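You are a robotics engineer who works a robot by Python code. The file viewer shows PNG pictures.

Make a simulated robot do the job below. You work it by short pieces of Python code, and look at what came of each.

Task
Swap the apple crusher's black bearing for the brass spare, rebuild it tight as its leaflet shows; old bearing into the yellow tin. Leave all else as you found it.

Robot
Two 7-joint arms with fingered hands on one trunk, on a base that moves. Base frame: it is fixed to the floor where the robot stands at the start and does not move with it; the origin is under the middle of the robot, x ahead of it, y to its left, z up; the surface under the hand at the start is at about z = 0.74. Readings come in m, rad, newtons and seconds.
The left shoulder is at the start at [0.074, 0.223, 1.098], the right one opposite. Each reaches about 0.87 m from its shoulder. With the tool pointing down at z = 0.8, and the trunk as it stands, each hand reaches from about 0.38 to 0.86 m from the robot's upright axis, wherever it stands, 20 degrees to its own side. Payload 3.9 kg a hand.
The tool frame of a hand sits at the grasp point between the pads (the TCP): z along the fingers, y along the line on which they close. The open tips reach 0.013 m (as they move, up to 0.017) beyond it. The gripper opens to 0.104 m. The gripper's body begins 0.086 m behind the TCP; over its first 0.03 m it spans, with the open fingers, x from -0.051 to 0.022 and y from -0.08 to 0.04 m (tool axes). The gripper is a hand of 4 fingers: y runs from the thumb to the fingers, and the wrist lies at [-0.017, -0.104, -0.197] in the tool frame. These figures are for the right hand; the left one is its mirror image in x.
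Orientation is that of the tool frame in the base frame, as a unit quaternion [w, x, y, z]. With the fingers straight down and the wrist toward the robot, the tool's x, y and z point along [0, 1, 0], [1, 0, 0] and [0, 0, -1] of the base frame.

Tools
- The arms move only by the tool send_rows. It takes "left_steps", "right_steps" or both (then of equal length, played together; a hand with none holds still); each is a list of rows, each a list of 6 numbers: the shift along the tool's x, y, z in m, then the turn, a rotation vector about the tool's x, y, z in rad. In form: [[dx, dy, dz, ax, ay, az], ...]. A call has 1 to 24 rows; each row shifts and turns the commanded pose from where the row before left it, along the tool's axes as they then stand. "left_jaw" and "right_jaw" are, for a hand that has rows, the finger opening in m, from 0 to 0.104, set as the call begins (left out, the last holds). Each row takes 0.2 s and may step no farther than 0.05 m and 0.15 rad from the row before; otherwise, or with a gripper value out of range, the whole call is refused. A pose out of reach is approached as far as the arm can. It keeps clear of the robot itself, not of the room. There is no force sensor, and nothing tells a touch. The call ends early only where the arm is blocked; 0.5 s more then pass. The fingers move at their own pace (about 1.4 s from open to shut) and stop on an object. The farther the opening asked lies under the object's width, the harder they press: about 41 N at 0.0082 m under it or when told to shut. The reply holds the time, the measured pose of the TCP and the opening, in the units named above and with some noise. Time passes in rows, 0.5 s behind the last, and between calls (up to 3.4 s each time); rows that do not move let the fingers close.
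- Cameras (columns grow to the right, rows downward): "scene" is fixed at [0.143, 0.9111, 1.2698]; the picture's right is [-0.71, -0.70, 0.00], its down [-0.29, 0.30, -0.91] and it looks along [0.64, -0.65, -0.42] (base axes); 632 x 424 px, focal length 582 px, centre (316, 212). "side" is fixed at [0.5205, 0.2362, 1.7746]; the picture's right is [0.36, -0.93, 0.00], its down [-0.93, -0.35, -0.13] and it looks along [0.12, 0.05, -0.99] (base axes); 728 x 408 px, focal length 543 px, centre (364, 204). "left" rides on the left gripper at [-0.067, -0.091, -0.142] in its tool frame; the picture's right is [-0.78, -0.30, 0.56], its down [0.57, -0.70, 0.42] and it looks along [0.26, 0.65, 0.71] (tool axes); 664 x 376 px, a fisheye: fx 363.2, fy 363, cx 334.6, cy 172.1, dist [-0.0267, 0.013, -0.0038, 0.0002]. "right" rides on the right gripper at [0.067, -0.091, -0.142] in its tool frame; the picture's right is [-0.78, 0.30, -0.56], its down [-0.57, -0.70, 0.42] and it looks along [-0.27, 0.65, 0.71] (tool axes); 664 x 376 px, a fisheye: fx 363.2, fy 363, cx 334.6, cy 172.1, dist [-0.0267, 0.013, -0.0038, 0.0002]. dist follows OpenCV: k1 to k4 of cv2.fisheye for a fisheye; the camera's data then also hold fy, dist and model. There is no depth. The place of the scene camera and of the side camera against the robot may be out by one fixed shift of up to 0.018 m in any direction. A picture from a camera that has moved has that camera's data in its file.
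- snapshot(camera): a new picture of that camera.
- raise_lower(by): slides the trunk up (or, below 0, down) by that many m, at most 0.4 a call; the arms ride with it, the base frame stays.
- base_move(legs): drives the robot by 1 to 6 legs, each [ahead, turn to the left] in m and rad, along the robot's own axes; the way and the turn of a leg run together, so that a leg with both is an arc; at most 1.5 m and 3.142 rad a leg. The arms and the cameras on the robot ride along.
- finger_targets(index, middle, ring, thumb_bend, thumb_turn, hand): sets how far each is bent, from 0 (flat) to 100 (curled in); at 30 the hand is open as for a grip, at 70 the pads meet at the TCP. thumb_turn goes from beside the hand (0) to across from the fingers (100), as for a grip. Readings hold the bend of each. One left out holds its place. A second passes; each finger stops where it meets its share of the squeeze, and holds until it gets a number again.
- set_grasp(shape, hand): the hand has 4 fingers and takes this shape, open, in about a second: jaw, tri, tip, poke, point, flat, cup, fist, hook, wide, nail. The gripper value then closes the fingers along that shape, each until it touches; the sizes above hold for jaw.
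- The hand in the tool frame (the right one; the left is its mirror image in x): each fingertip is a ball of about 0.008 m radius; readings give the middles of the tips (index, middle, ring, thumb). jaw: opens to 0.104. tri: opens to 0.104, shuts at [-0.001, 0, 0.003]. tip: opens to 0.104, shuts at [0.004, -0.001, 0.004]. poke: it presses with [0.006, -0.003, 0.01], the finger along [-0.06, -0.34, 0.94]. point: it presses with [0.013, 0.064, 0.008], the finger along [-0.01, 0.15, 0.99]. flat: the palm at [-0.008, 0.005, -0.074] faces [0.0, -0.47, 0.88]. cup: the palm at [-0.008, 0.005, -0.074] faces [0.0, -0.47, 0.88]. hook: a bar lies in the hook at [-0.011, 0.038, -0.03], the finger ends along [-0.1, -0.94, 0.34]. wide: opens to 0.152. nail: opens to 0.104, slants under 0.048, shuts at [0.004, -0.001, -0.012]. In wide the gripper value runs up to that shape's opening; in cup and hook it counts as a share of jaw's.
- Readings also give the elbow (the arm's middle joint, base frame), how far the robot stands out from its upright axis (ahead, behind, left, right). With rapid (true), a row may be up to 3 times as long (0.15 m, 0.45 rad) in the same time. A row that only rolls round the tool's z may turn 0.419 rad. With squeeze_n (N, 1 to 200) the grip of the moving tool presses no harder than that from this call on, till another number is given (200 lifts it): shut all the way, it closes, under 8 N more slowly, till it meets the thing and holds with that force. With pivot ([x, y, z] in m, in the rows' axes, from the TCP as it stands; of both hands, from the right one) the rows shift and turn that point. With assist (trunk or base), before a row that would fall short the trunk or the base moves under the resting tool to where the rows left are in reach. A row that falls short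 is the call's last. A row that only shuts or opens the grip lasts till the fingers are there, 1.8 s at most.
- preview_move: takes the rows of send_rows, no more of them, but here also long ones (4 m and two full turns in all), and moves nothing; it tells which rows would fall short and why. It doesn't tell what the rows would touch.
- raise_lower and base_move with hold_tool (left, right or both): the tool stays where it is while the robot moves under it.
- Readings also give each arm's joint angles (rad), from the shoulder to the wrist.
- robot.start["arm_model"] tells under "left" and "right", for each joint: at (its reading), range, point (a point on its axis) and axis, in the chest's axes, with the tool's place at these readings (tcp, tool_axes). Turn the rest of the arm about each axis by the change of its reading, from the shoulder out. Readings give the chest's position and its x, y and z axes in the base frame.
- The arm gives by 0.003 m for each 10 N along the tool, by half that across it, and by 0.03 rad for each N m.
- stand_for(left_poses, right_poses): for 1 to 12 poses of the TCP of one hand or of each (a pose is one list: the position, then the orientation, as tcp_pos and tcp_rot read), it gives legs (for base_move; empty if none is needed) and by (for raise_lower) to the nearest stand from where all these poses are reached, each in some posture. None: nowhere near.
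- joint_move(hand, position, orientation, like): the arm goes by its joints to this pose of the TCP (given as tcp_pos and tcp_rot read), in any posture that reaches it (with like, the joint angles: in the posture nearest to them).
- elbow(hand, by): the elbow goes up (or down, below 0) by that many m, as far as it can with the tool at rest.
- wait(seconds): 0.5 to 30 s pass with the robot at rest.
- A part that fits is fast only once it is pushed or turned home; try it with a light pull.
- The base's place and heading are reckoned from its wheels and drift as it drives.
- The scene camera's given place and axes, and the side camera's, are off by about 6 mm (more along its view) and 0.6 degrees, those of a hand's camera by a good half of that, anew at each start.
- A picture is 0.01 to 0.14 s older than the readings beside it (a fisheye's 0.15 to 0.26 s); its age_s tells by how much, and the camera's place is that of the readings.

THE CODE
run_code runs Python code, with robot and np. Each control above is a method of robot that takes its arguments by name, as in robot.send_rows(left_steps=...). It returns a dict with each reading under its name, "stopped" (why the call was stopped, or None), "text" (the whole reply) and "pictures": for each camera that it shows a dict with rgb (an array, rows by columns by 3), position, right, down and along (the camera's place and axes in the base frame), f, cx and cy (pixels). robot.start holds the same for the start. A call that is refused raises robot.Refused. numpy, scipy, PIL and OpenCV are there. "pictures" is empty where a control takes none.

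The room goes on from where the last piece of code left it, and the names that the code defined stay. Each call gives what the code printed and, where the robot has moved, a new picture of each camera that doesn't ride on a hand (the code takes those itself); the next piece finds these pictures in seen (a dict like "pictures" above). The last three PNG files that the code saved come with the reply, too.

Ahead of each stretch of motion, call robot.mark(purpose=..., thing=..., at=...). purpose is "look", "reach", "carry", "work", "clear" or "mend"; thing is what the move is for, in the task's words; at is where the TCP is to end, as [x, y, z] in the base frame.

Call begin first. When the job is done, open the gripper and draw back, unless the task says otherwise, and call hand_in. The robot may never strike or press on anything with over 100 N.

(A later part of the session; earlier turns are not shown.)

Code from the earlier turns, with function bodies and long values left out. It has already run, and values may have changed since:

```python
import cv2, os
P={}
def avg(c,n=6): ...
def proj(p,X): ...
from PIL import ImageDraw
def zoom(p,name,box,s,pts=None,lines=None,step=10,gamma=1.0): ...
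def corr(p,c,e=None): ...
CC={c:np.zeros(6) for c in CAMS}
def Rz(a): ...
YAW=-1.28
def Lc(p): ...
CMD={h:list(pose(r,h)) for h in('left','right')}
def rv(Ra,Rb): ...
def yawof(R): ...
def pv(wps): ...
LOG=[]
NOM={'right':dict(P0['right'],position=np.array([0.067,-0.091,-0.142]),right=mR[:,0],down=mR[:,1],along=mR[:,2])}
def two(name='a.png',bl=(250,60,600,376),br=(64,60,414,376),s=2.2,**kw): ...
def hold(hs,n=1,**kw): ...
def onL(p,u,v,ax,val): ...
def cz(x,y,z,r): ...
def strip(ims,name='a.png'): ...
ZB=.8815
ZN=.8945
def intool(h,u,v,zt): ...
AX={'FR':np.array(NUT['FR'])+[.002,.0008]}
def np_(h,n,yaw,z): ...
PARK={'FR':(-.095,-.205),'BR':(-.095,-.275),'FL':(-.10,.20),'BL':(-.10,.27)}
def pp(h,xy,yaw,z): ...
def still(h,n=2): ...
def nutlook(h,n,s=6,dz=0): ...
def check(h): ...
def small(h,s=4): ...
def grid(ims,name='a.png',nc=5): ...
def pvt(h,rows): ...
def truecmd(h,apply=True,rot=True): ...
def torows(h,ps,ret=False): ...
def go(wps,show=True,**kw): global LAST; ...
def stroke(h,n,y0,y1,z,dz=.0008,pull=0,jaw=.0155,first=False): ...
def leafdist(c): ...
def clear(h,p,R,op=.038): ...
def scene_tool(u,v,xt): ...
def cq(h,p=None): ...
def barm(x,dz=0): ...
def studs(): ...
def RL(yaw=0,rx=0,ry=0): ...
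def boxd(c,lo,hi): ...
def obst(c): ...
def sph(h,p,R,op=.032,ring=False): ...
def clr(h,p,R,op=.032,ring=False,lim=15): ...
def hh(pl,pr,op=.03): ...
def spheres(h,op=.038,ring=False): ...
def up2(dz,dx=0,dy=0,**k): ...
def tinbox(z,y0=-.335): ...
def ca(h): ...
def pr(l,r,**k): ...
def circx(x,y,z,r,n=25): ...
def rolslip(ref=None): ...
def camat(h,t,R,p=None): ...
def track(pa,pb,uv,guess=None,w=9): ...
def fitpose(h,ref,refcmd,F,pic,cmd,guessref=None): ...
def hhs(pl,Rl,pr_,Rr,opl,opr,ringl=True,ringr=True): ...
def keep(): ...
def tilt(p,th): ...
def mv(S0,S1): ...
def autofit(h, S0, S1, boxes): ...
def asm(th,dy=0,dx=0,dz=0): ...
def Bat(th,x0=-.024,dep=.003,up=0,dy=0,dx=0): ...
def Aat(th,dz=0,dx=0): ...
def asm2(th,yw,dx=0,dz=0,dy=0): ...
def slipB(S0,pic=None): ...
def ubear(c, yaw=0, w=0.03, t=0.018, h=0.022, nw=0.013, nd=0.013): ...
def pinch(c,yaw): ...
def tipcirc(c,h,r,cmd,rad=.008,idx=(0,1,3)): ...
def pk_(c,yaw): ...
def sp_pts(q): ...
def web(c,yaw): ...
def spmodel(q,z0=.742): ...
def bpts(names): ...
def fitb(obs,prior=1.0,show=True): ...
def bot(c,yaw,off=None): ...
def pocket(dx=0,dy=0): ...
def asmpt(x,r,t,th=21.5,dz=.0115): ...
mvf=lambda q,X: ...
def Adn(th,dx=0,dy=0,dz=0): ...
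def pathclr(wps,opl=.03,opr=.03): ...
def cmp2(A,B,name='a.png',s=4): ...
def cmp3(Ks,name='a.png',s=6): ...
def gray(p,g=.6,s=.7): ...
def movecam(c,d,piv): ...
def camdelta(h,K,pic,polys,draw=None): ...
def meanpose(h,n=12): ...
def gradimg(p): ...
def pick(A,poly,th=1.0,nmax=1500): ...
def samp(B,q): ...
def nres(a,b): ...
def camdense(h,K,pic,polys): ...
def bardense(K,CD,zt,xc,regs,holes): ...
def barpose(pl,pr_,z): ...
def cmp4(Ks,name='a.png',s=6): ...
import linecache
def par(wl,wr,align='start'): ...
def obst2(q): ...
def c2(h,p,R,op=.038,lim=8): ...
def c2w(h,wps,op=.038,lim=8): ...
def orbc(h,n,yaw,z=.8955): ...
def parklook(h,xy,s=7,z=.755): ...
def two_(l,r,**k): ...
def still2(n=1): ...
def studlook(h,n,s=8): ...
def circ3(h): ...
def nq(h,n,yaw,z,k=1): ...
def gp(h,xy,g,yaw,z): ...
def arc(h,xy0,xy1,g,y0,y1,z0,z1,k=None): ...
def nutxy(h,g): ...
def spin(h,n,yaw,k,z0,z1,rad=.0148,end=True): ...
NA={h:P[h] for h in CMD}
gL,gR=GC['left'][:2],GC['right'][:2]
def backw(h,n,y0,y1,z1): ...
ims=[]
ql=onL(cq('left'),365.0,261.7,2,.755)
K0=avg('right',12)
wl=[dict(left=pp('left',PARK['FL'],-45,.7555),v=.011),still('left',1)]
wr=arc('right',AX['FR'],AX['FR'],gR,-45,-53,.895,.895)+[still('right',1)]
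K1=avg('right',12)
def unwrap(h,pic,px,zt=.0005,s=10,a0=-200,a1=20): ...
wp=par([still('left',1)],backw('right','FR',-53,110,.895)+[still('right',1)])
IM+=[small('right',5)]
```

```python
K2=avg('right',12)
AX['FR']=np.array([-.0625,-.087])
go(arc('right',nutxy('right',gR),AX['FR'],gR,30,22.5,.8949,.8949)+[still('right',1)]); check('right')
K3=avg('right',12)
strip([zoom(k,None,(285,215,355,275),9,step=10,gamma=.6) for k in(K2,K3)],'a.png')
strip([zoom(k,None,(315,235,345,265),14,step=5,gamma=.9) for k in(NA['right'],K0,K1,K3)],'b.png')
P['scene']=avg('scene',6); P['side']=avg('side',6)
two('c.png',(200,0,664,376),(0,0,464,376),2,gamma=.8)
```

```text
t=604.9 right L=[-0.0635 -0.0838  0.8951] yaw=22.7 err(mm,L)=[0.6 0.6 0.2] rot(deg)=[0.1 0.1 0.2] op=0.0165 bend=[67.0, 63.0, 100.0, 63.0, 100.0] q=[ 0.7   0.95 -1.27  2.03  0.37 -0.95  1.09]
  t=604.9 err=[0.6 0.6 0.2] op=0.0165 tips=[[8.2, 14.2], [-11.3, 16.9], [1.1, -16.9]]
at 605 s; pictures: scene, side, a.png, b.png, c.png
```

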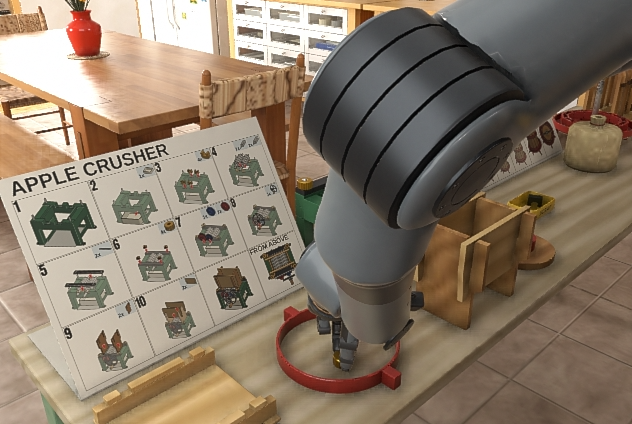

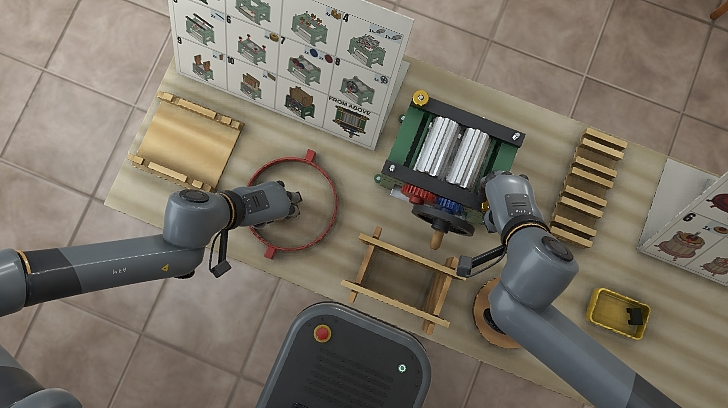

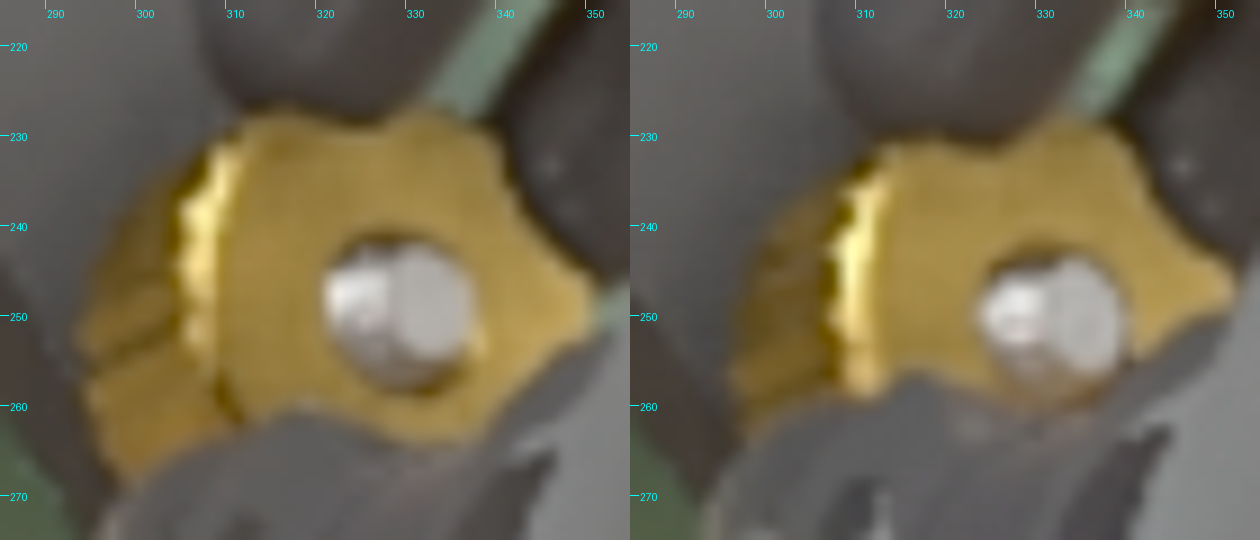

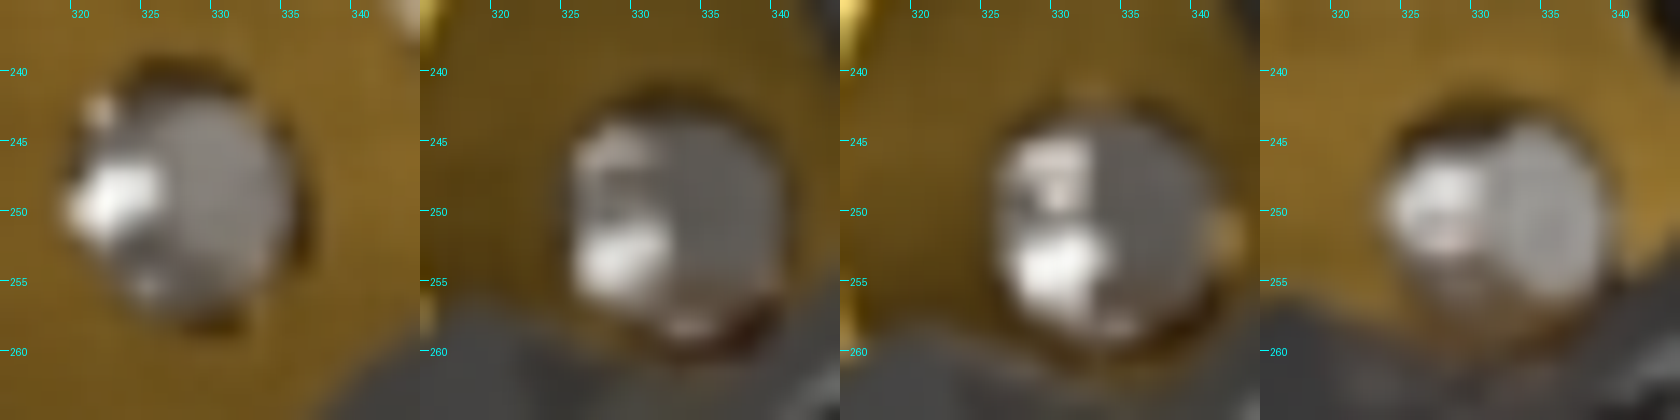

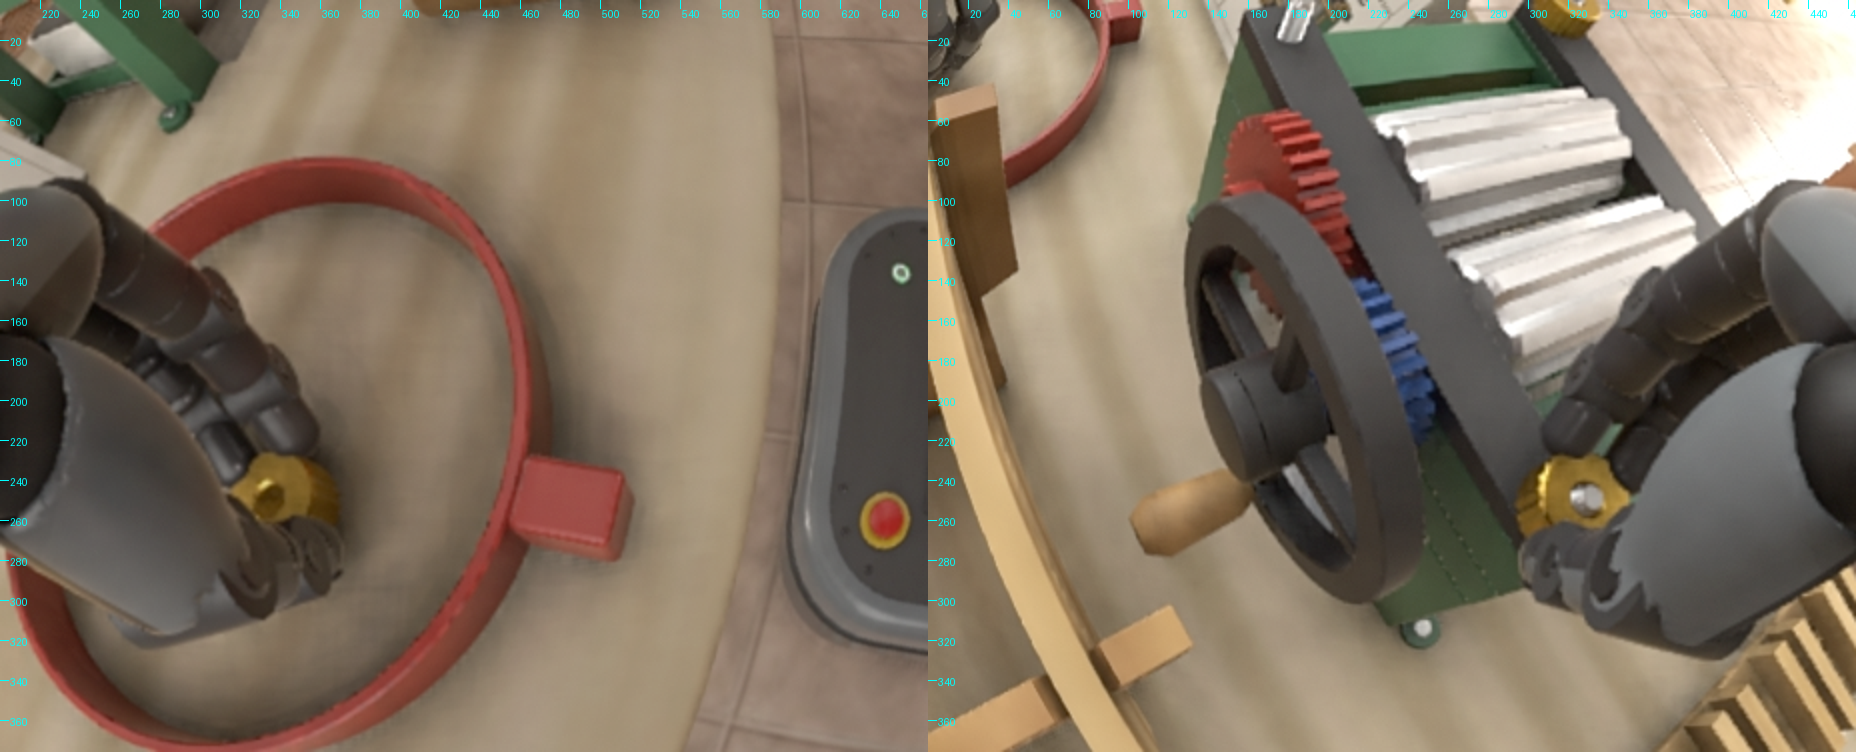

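```python
go(arc('right',AX['FR'],(-.0623,-.0864),gR,22.5,-15,.8949,.8948)+[still('right',1)]); check('right')
K4=avg('right',12)
strip([zoom(k,None,(285,215,355,275),9,step=10,gamma=.6) for k in(K3,K4)],'a.png')
```

```text
t=606.6 right L=[-0.0611 -0.0803  0.8965] yaw=-14.7 err(mm,L)=[1.  3.1 1.7] rot(deg)=[ 0.1 -0.2  0.3] op=0.0154 bend=[70.0, 62.0, 100.0, 64.0, 99.0] q=[ 0.65  0.71 -1.22  1.95  0.18 -1.48  1.62]
  t=606.6 err=[1.  3.1 1.7] op=0.0154 tips=[[8.4, 11.1], [-10.7, 18.2], [4.0, -14.7]]
at 607 s; pictures: scene, side, a.png
```

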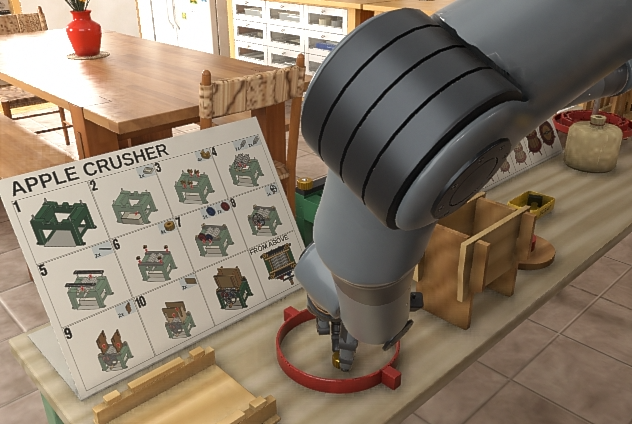

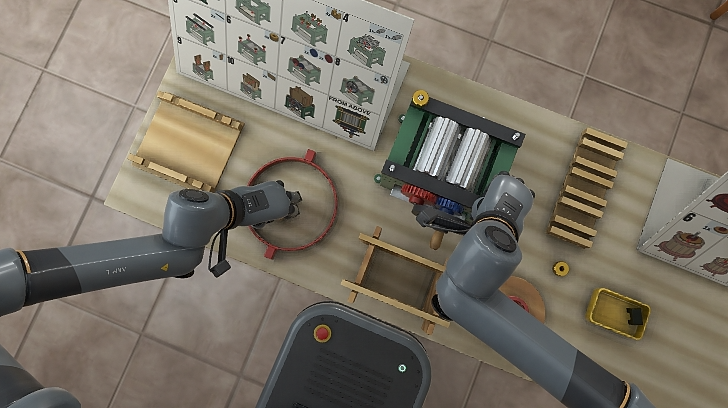

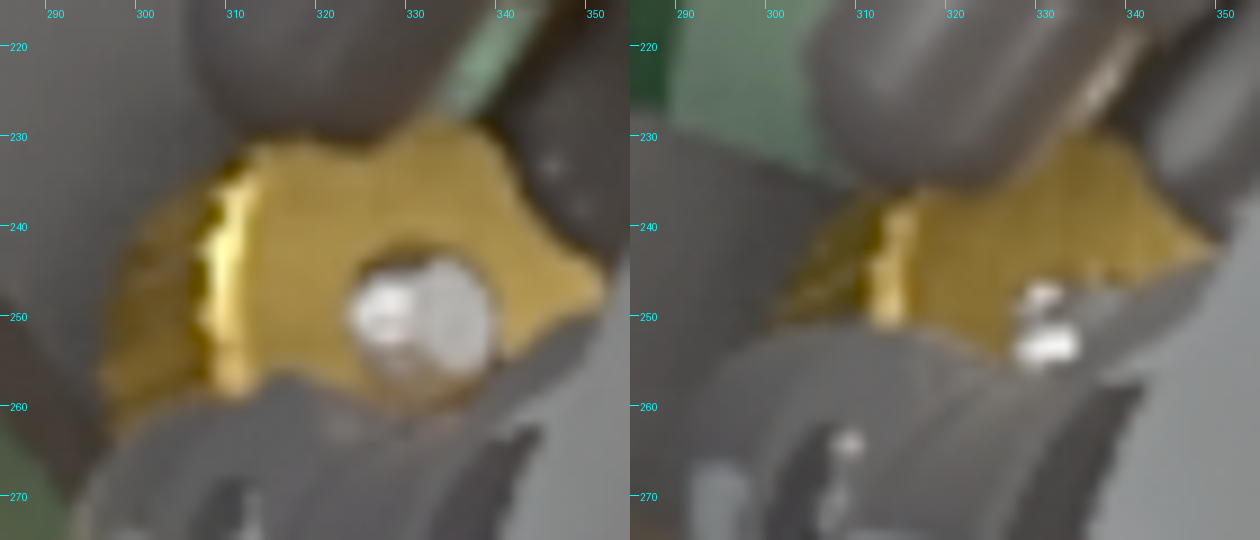

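```python
go(backw('right','FR',-15,50,.894)+[still('right',1)],right_jaw=.038)
im,Q=nutlook('right','FR',7); im.save('a.png')
```

```text
t=609.4 right L=[-0.0653 -0.0851  0.8951] yaw=49.8 err(mm,L)=[-0.2  0.4  1.1] rot(deg)=[-0.1  0.  -0.2] op=0.0395 bend=[55.0, 55.0, 95.0, 55.0, 100.0] q=[ 0.87  1.05 -1.39  1.99  0.77 -0.62  0.52]
at 609 s; pictures: scene, side, a.png
```

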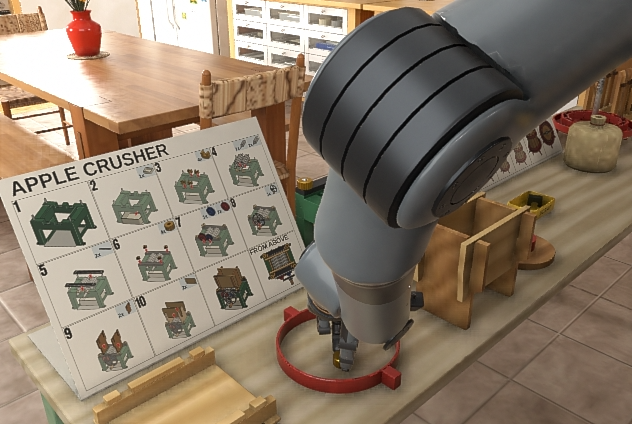

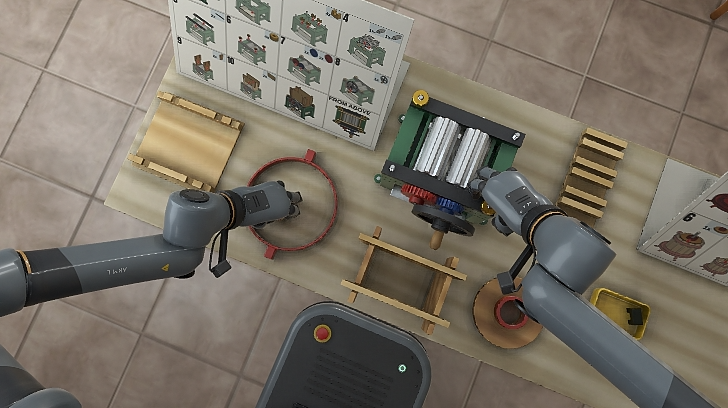

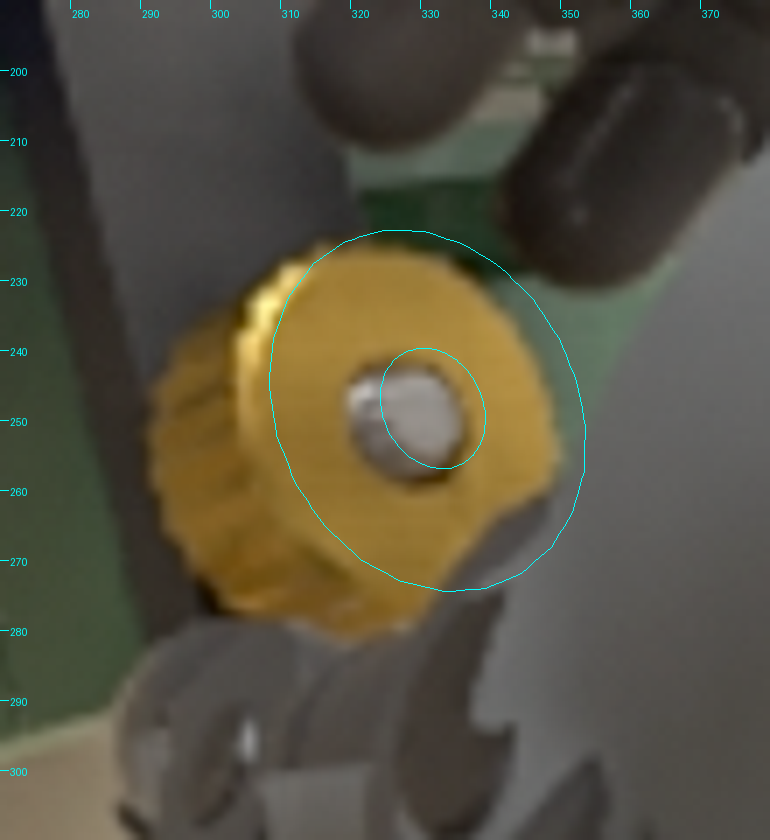

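```python
truecmd('right'); truecmd('left')
q=cq('right')
L_=studs()+barm(-.0623)[:2]+barm(.0652)[:2]+[cz(*AX['BL'],ZN,.0135),cz(*AX['FR'],ZN,.0135)]
zoom(q,'a.png',(0,0,664,376),2.8,step=0,gamma=.75,lines=L_)
print(Lc(CMD['right'][0]),[ (round(t),((d['right'][2]-d['right'][0])*1000).round(1)[2]) for t,d in LOG if t>545])
```

```text
truecmd right [-0.3  0.5  0.7] [ 0.03  0.11 -0.01]
truecmd left [-0.6  0.   0.1] [-0.01  0.04  0.08]
[-0.0654 -0.085   0.8948] [(548, np.float64(-0.4)), (550, np.float64(6.0)), (551, np.float64(1.1)), (552, np.float64(1.6)), (555, np.float64(1.9)), (562, np.float64(1.4)), (567, np.float64(0.3)), (572, np.float64(0.3)), (578, np.float64(1.5)), (579, np.float64(0.7)), (581, np.float64(0.5)), (585, np.float64(1.2)), (587, np.float64(0.6)), (590, np.float64(0.5)), (594, np.float64(0.3)), (595, np.float64(0.6)), (600, np.float64(0.2)), (601, np.float64(-0.4)), (604, np.float64(0.4)), (605, np.float64(0.2)), (607, np.float64(1.7)), (609, np.float64(1.1))]
at 609 s; pictures: scene, side, a.png
```

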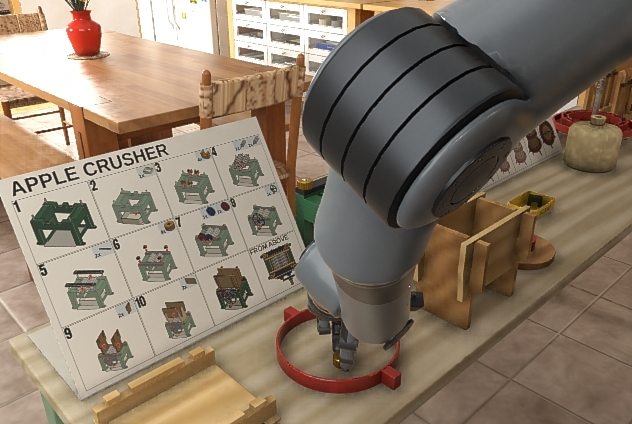

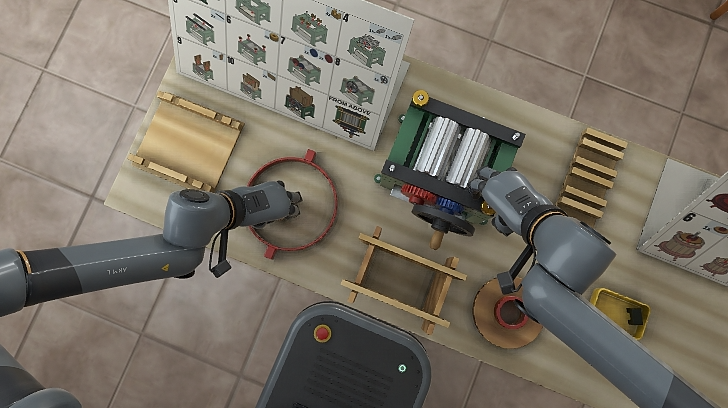

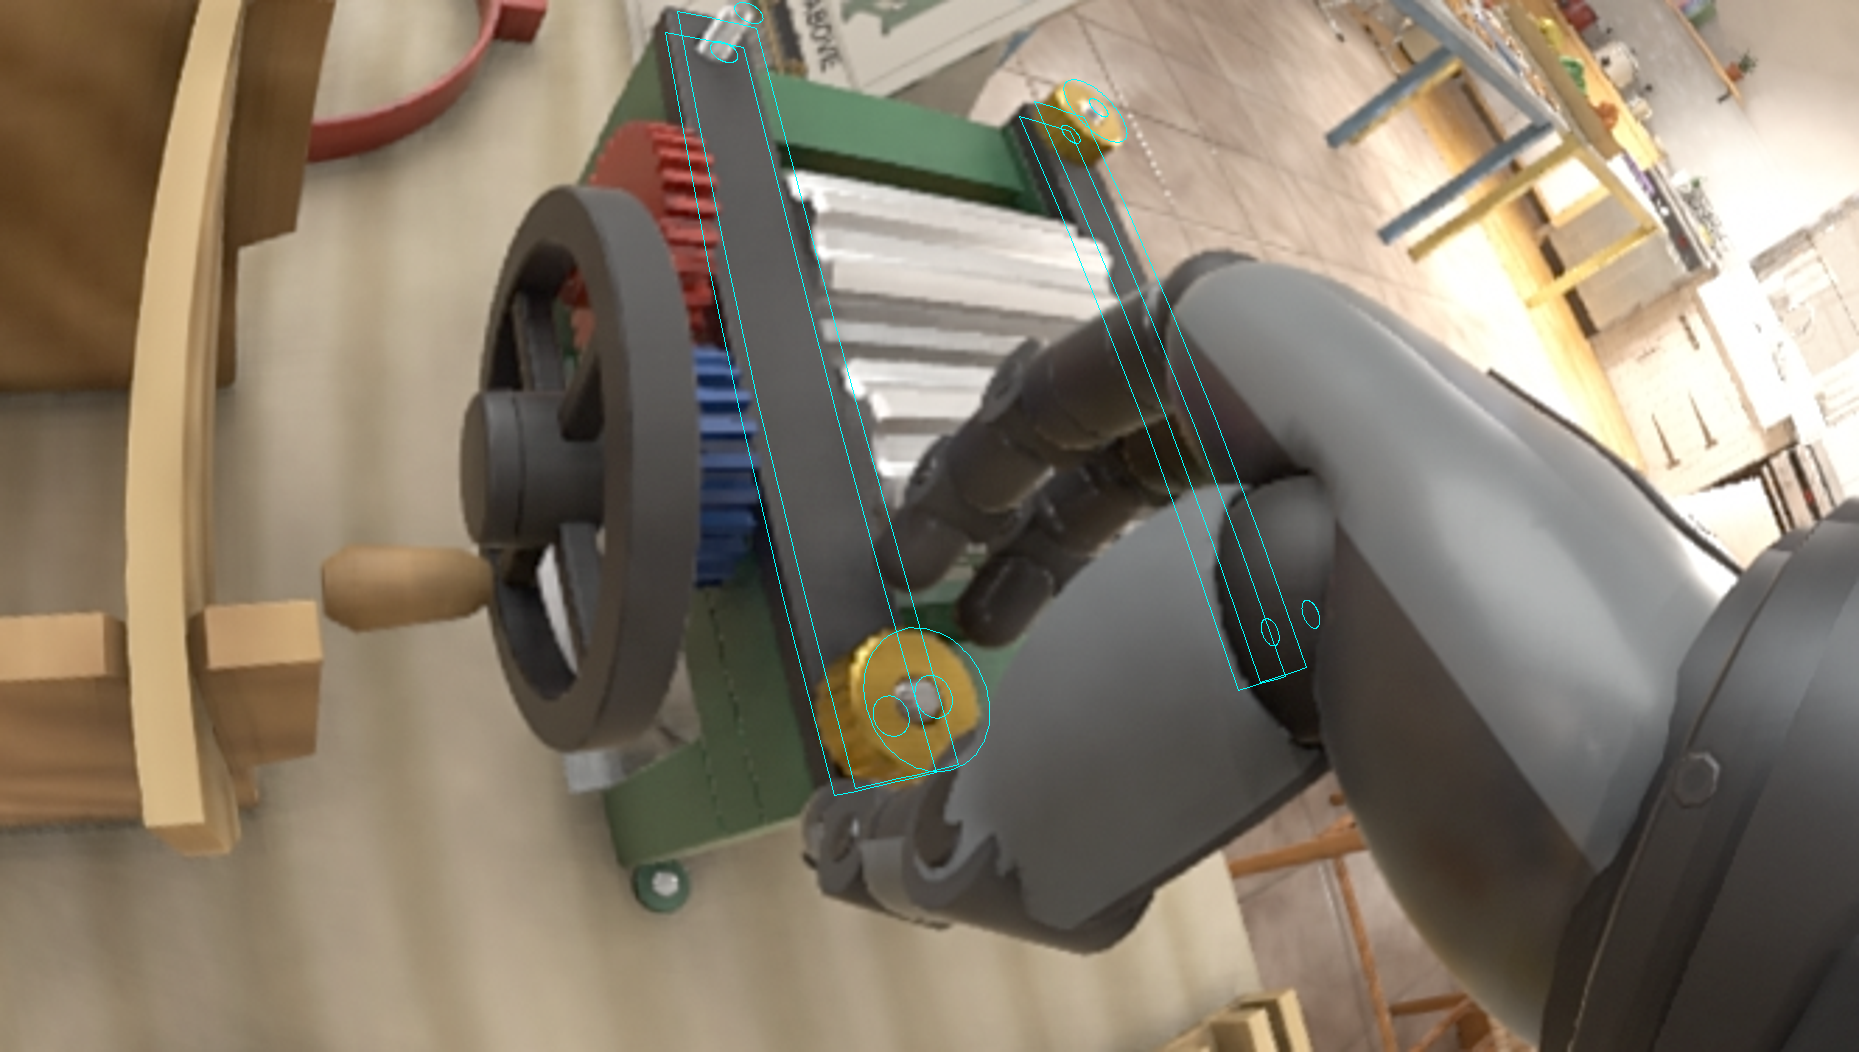

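```python
qq=onL(cq('right'),327.5,250.2,2,.8935); print(qq); AX['FR']=qq[:2]
go([dict(right=np_('right','FR',50,.8935),n=1),still('right',4)],right_jaw=.013); check('right')
K5=avg('right',8)
go(arc('right',AX['FR'],AX['FR'],gR,50,20,.8935,.8935)+[still('right',1)]); check('right')
K6=avg('right',8)
strip([zoom(k,None,(285,215,355,275),9,step=10,gamma=.6) for k in(K5,K6)],'a.png')
```

```text
[-0.0645 -0.0868  0.8935]
t=610.9 right L=[-0.0669 -0.0859  0.8934] yaw=49.9 err(mm,L)=[ 0.2 -0.7 -0.1] rot(deg)=[-0.1  0.  -0.1] op=0.0183 bend=[67.0, 62.0, 100.0, 62.0, 100.0] q=[ 0.87  1.05 -1.39  2.    0.76 -0.62  0.52]
  t=610.9 err=[ 0.2 -0.7 -0.1] op=0.0183 tips=[[8.8, 14.3], [-11.5, 19.4], [0.5, -14.8]]
t=612.4 right L=[-0.0676 -0.0785  0.8936] yaw=20.4 err(mm,L)=[-1.6  5.6  0.1] rot(deg)=[ 0.3 -0.   0.4] op=0.0161 bend=[70.0, 61.0, 100.0, 63.0, 100.0] q=[ 0.68  0.93 -1.26  2.03  0.33 -0.98  1.13]
  t=612.4 err=[-1.6  5.6  0.1] op=0.0161 tips=[[8.4, 10.5], [-11.5, 19.4], [2.0, -13.9]]
at 612 s; pictures: scene, side, a.png
```

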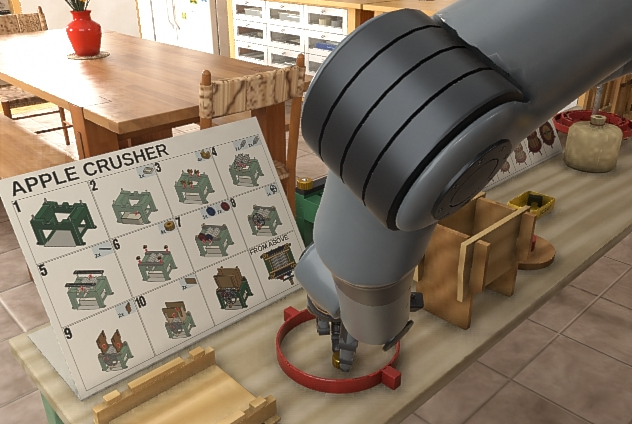

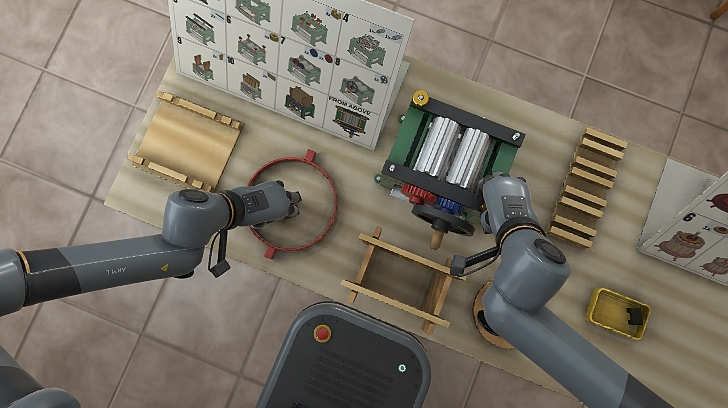

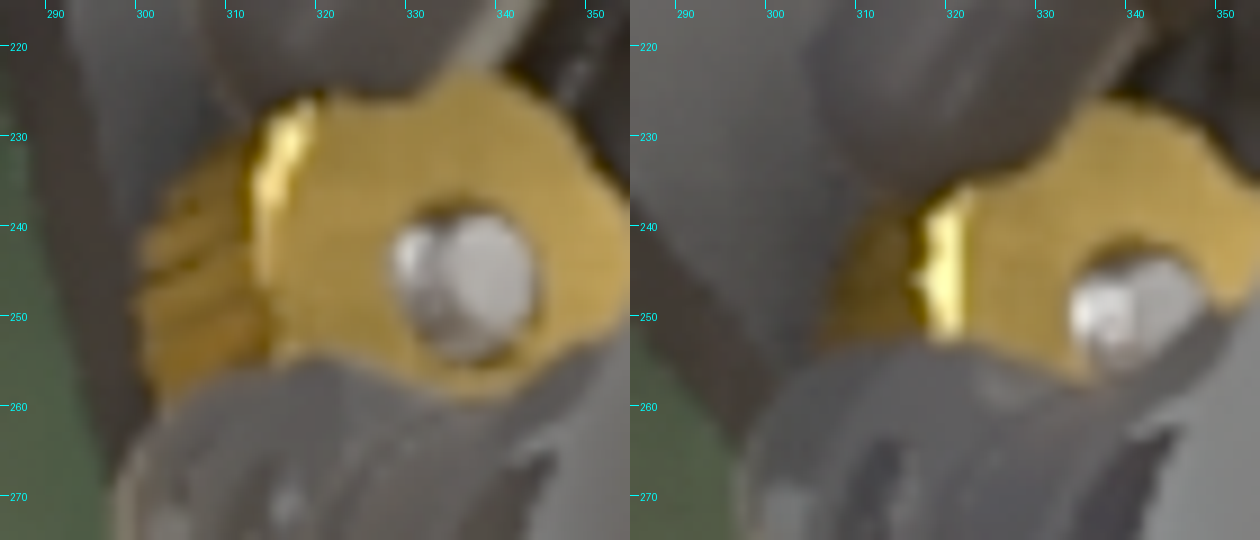

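```python
robot.mark(purpose='clear',thing='front right nut',at=np_('right','FR',22,.925)[0].tolist())
go([dict(right=(CMD['right'][0]+Rz(YAW)@np.array([0,.002,.001]),None),n=2),still('right',1)],right_jaw=.038,show=False)
wr=[dict(right=np_('right','FR',22,.928),v=.018),dict(right=pp('right',(-.085,-.21),62,.915),v=.045),dict(right=pp('right',PARK['BR'],85,.84),v=.04),dict(right=pp('right',PARK['BR'],90,.785),v=.028),still('right',1)]
wl=[dict(left=pp('left',PARK['FL'],-45,.775),v=.01),dict(left=pp('left',(-.185,.245),-35,.87),v=.04),dict(left=pp('left',(-.15,.195),-10,.93),v=.04),dict(left=np_('left','FL',42,.932),v=.035),dict(left=np_('left','FL',45,.916),v=.008),still('left',1)]
print(c2w('left',wl,.019),c2w('right',wr)); wp=par(wl,wr); print(pathclr(wp,.02,.038)); pv(wp)
robot.mark(purpose='carry',thing='front left nut; right hand reaches for the back right nut',at=np_('left','FL',45,.899)[0].tolist())
go(wp); truecmd('left'); truecmd('right')
strip([studlook('left','FL',7),parklook('right',PARK['BR'])])
P['scene']=avg('scene',8); zoom(P['scene'],'b.png',(335,175,385,225),16,step=5,gamma=.8); print(circ3('left'))
```

```text
{'leaflet': 94} {}
[306, 309, 313, 317, 322, 326, 334, 342, 358, 369, 348, 332, 306, 283, 264, 250, 246, 242, 238, 238]
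20 every row is in reach
left fingertips at the last pose, as now bent (base frame): [[0.717, 0.276, 0.913], [0.706, 0.292, 0.913], [0.678, 0.291, 0.98], [0.689, 0.26, 0.913]]
right fingertips at the last pose, as now bent (base frame): [[0.648, -0.055, 0.781], [0.668, -0.056, 0.781], [0.687, -0.09, 0.839], [0.656, -0.11, 0.782]]
t=618.7 left L=[-0.0619  0.0807  0.9159] yaw=45.1 err(mm,L)=[-1.1 -1.4 -0.1] rot(deg)=[-0.1 -0.1  0.1] op=0.0183 bend=[66.0, 63.0, 100.0, 63.0, 100.0] q=[ 0.61  0.55 -1.08  1.87  0.19 -1.89  1.93]
t=618.7 right L=[-0.1    -0.2733  0.7839] yaw=90.0 err(mm,L)=[-1.1 -0.1 -1.1] rot(deg)=[-0.1  0.  -0. ] op=0.0403 bend=[56.0, 55.0, 95.0, 55.0, 100.0] q=[ 0.77  1.13 -1.3   1.5   2.1  -0.81 -1.5 ]
truecmd left [ 0.2 -0.1 -0. ] [ 0.   0.  -0.1]
truecmd right [ 0.3 -0.1 -0.2] [-0.    0.   -0.02]
(array([ 3.8, -0.1]), np.float64(18.4), array([3. , 2.7, 3.3]))
at 619 s; pictures: scene, side, a.png, b.png
```

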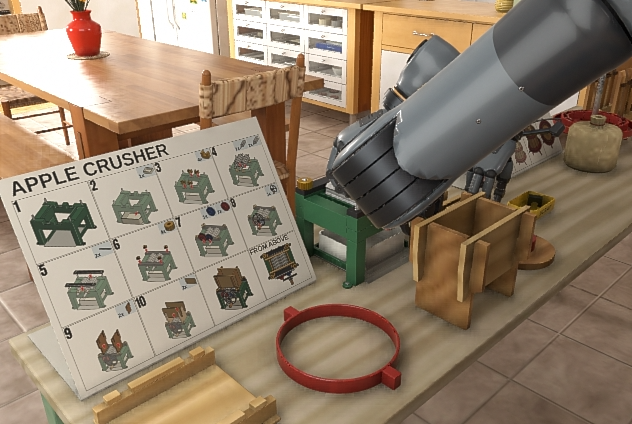

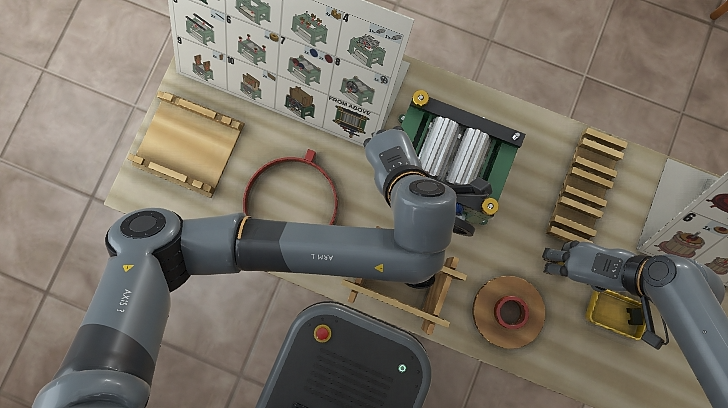

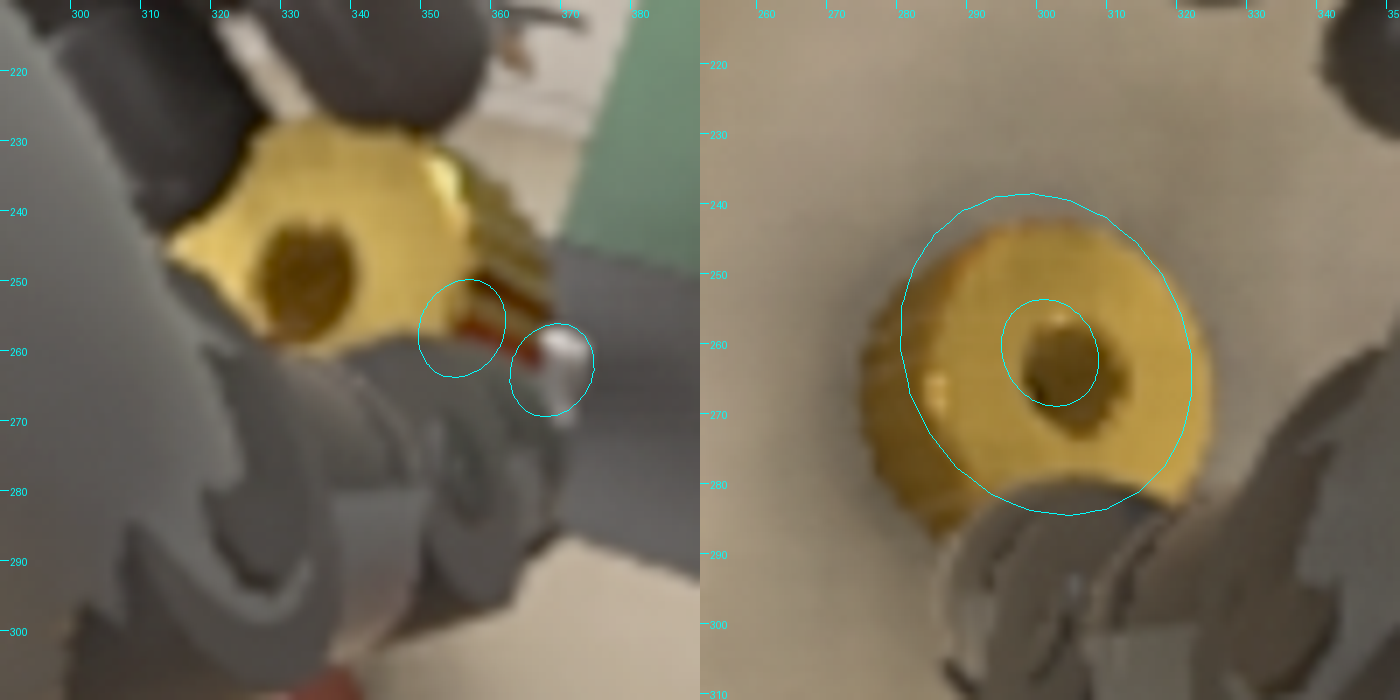

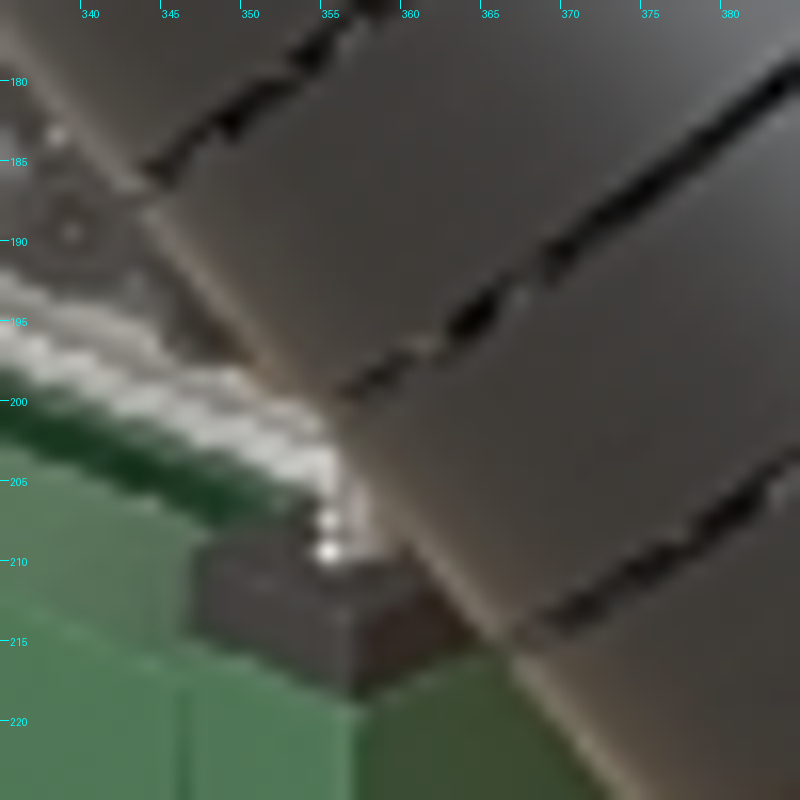

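```python
gl=tuple(intool('left',333.7,249.9,.0003)[:2]); sL=onL(cq('left'),367.6,263.5,2,ZB)[:2]; print(gl,sL,nutxy('left',gl))
gl=(.7*gl[0]+.3*.0038+.0003,.7*gl[1]-.00003)
qr=onL(cq('right'),305.4,265.0,2,.755); print(qr); PARK['BR']=tuple(qr[:2])
IM=[small('left',5)]
wl=[dict(left=gp('left',sL,gl,45,.912),n=1),dict(left=gp('left',sL,gl,45,.9055),n=3),still('left',1)]
wr=[dict(right=pp('right',PARK['BR'],90,.755),v=.009),still('right',1)]
go(par(wl,wr))
IM+=[small('left',5),small('right',5)]; strip(IM)
```

```text
(np.float64(0.004844877757428687), np.float64(-0.000154333628791678)) [-0.0631  0.0852] [-0.0641  0.0853]
[-0.0932 -0.2736  0.755 ]
t=620.2 left L=[-0.0587  0.0816  0.9059] yaw=45.0 err(mm,L)=[ 0.8 -0.3  0.4] rot(deg)=[-0.1  0.  -0. ] op=0.017 bend=[65.0, 63.0, 100.0, 63.0, 100.0] q=[ 0.61  0.54 -1.09  1.85  0.18 -1.86  1.94]
t=620.2 right L=[-0.0974 -0.2739  0.7553] yaw=90.0 err(mm,L)=[-1.2  0.3  0.3] rot(deg)=[-0.1  0.  -0. ] op=0.0403 bend=[56.0, 55.0, 95.0, 55.0, 100.0] q=[ 0.74  1.04 -1.29  1.38  2.09 -0.82 -1.55]
at 620 s; pictures: scene, side, a.png
```

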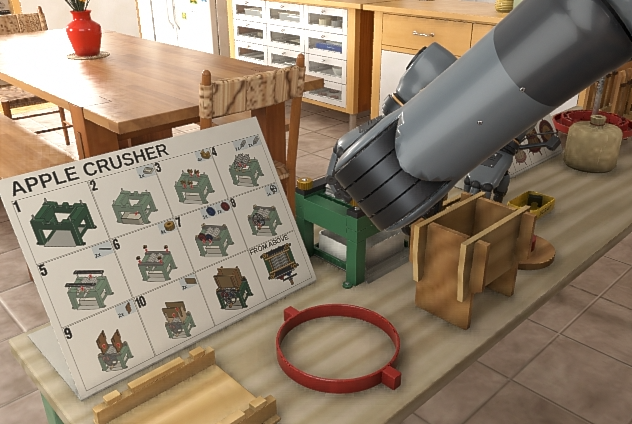

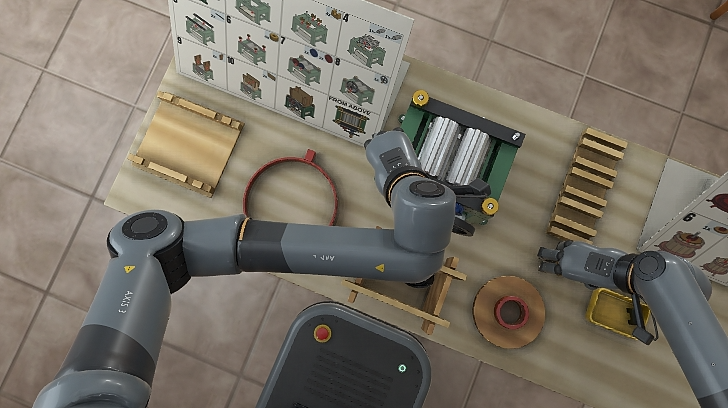

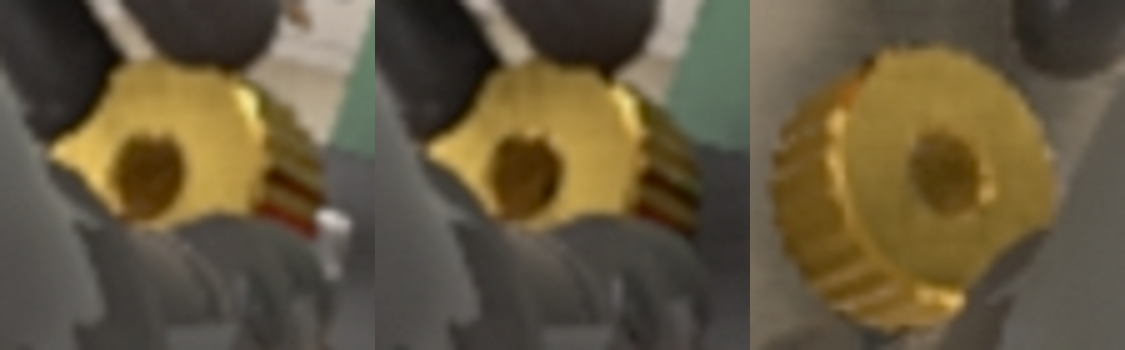

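```python
go(par([dict(left=gp('left',sL,gl,45,.8984),n=3),still('left',2)],[still('right',5)]),right_jaw=.0155); check('right')
IM=[small('left',5),small('right',5)]
AX['BR']=np.array([.0652,-.0867])
wl=arc('left',sL,(-.0628,.085),gl,45,0,.8982,.8976)
wr=[dict(right=pp('right',PARK['BR'],90,.775),v=.01),dict(right=pp('right',(-.085,-.26),90,.87),v=.04),dict(right=pp('right',(-.03,-.2),95,.925),v=.04),dict(right=np_('right','BR',100,.932),v=.035),dict(right=np_('right','BR',100,.916),v=.008),still('right',1)]
print(c2w('right',wr,.019)); wp=par(wl,wr); print(pathclr(wp,.02,.02)); pv(wp)
robot.mark(purpose='carry',thing='back right nut; left hand starts the front left nut',at=np_('right','BR',100,.899)[0].tolist())
go(wp); truecmd('right'); check('left')
strip(IM+[small('left',5)],'b.png')
a=studlook('right','BR',8); P['scene']=avg('scene',8); b=zoom(P['scene'],None,(345,130,395,180),16,step=5,gamma=.8); strip([a,b]); print(circ3('right'))
```

```text
t=622.4 left L=[-0.0597  0.0821  0.8998] yaw=45.0 err(mm,L)=[-0.1  0.3  1.4] rot(deg)=[-0.2 -0.1 -0. ] op=0.0176 bend=[66.0, 63.0, 100.0, 63.0, 100.0] q=[ 0.6   0.54 -1.1   1.84  0.17 -1.85  1.94]
t=622.4 right L=[-0.0966 -0.2744  0.7551] yaw=90.0 err(mm,L)=[-0.4 -0.3  0.1] rot(deg)=[ 0.  0. -0.] op=0.0199 bend=[65.0, 63.0, 100.0, 63.0, 100.0] q=[ 0.74  1.04 -1.29  1.38  2.09 -0.82 -1.55]
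  t=622.4 err=[-0.4 -0.3  0.1] op=0.0199 tips=[[7.5, 14.9], [-10.0, 17.0], [0.1, -16.1]]
{}
[244, 244, 246, 234, 227, 226, 208, 192, 180, 174, 159, 140, 123, 111, 110, 109, 109]
17 every row is in reach
left fingertips at the last pose, as now bent (base frame): [[0.713, 0.262, 0.895], [0.717, 0.281, 0.894], [0.696, 0.301, 0.962], [0.682, 0.271, 0.895]]
right fingertips at the last pose, as now bent (base frame): [[0.811, 0.114, 0.913], [0.83, 0.119, 0.913], [0.852, 0.1, 0.98], [0.824, 0.084, 0.914]]
t=626.3 left L=[-0.0626  0.0792  0.9003] yaw=-0.0 err(mm,L)=[ 0.1 -0.9  2.7] rot(deg)=[-0.  -0.2 -0. ] op=0.0172 bend=[66.0, 64.0, 100.0, 63.0, 100.0] q=[ 0.6   0.86 -1.18  2.04  0.22 -1.27  1.41]
t=626.3 right L=[ 0.0621 -0.0877  0.9151] yaw=100.1 err(mm,L)=[-0.3 -0.  -0.9] rot(deg)=[ 0.  -0.1  0.1] op=0.0185 bend=[65.0, 63.0, 100.0, 63.0, 100.0] q=[ 1.21  0.52 -1.2   0.87  2.02 -1.2  -1.38]
truecmd right [-0.  -0.  -0.2] [ 0.   -0.02  0.  ]
  t=626.3 err=[ 0.1 -0.9  2.7] op=0.0172 tips=[[-7.1, 14.6], [10.5, 16.8], [0.1, -16.6]]
(array([-3.7,  0.6]), np.float64(18.2), array([2.3, 3.6, 3. ]))
at 626 s; pictures: scene, side, b.png, a.png
```

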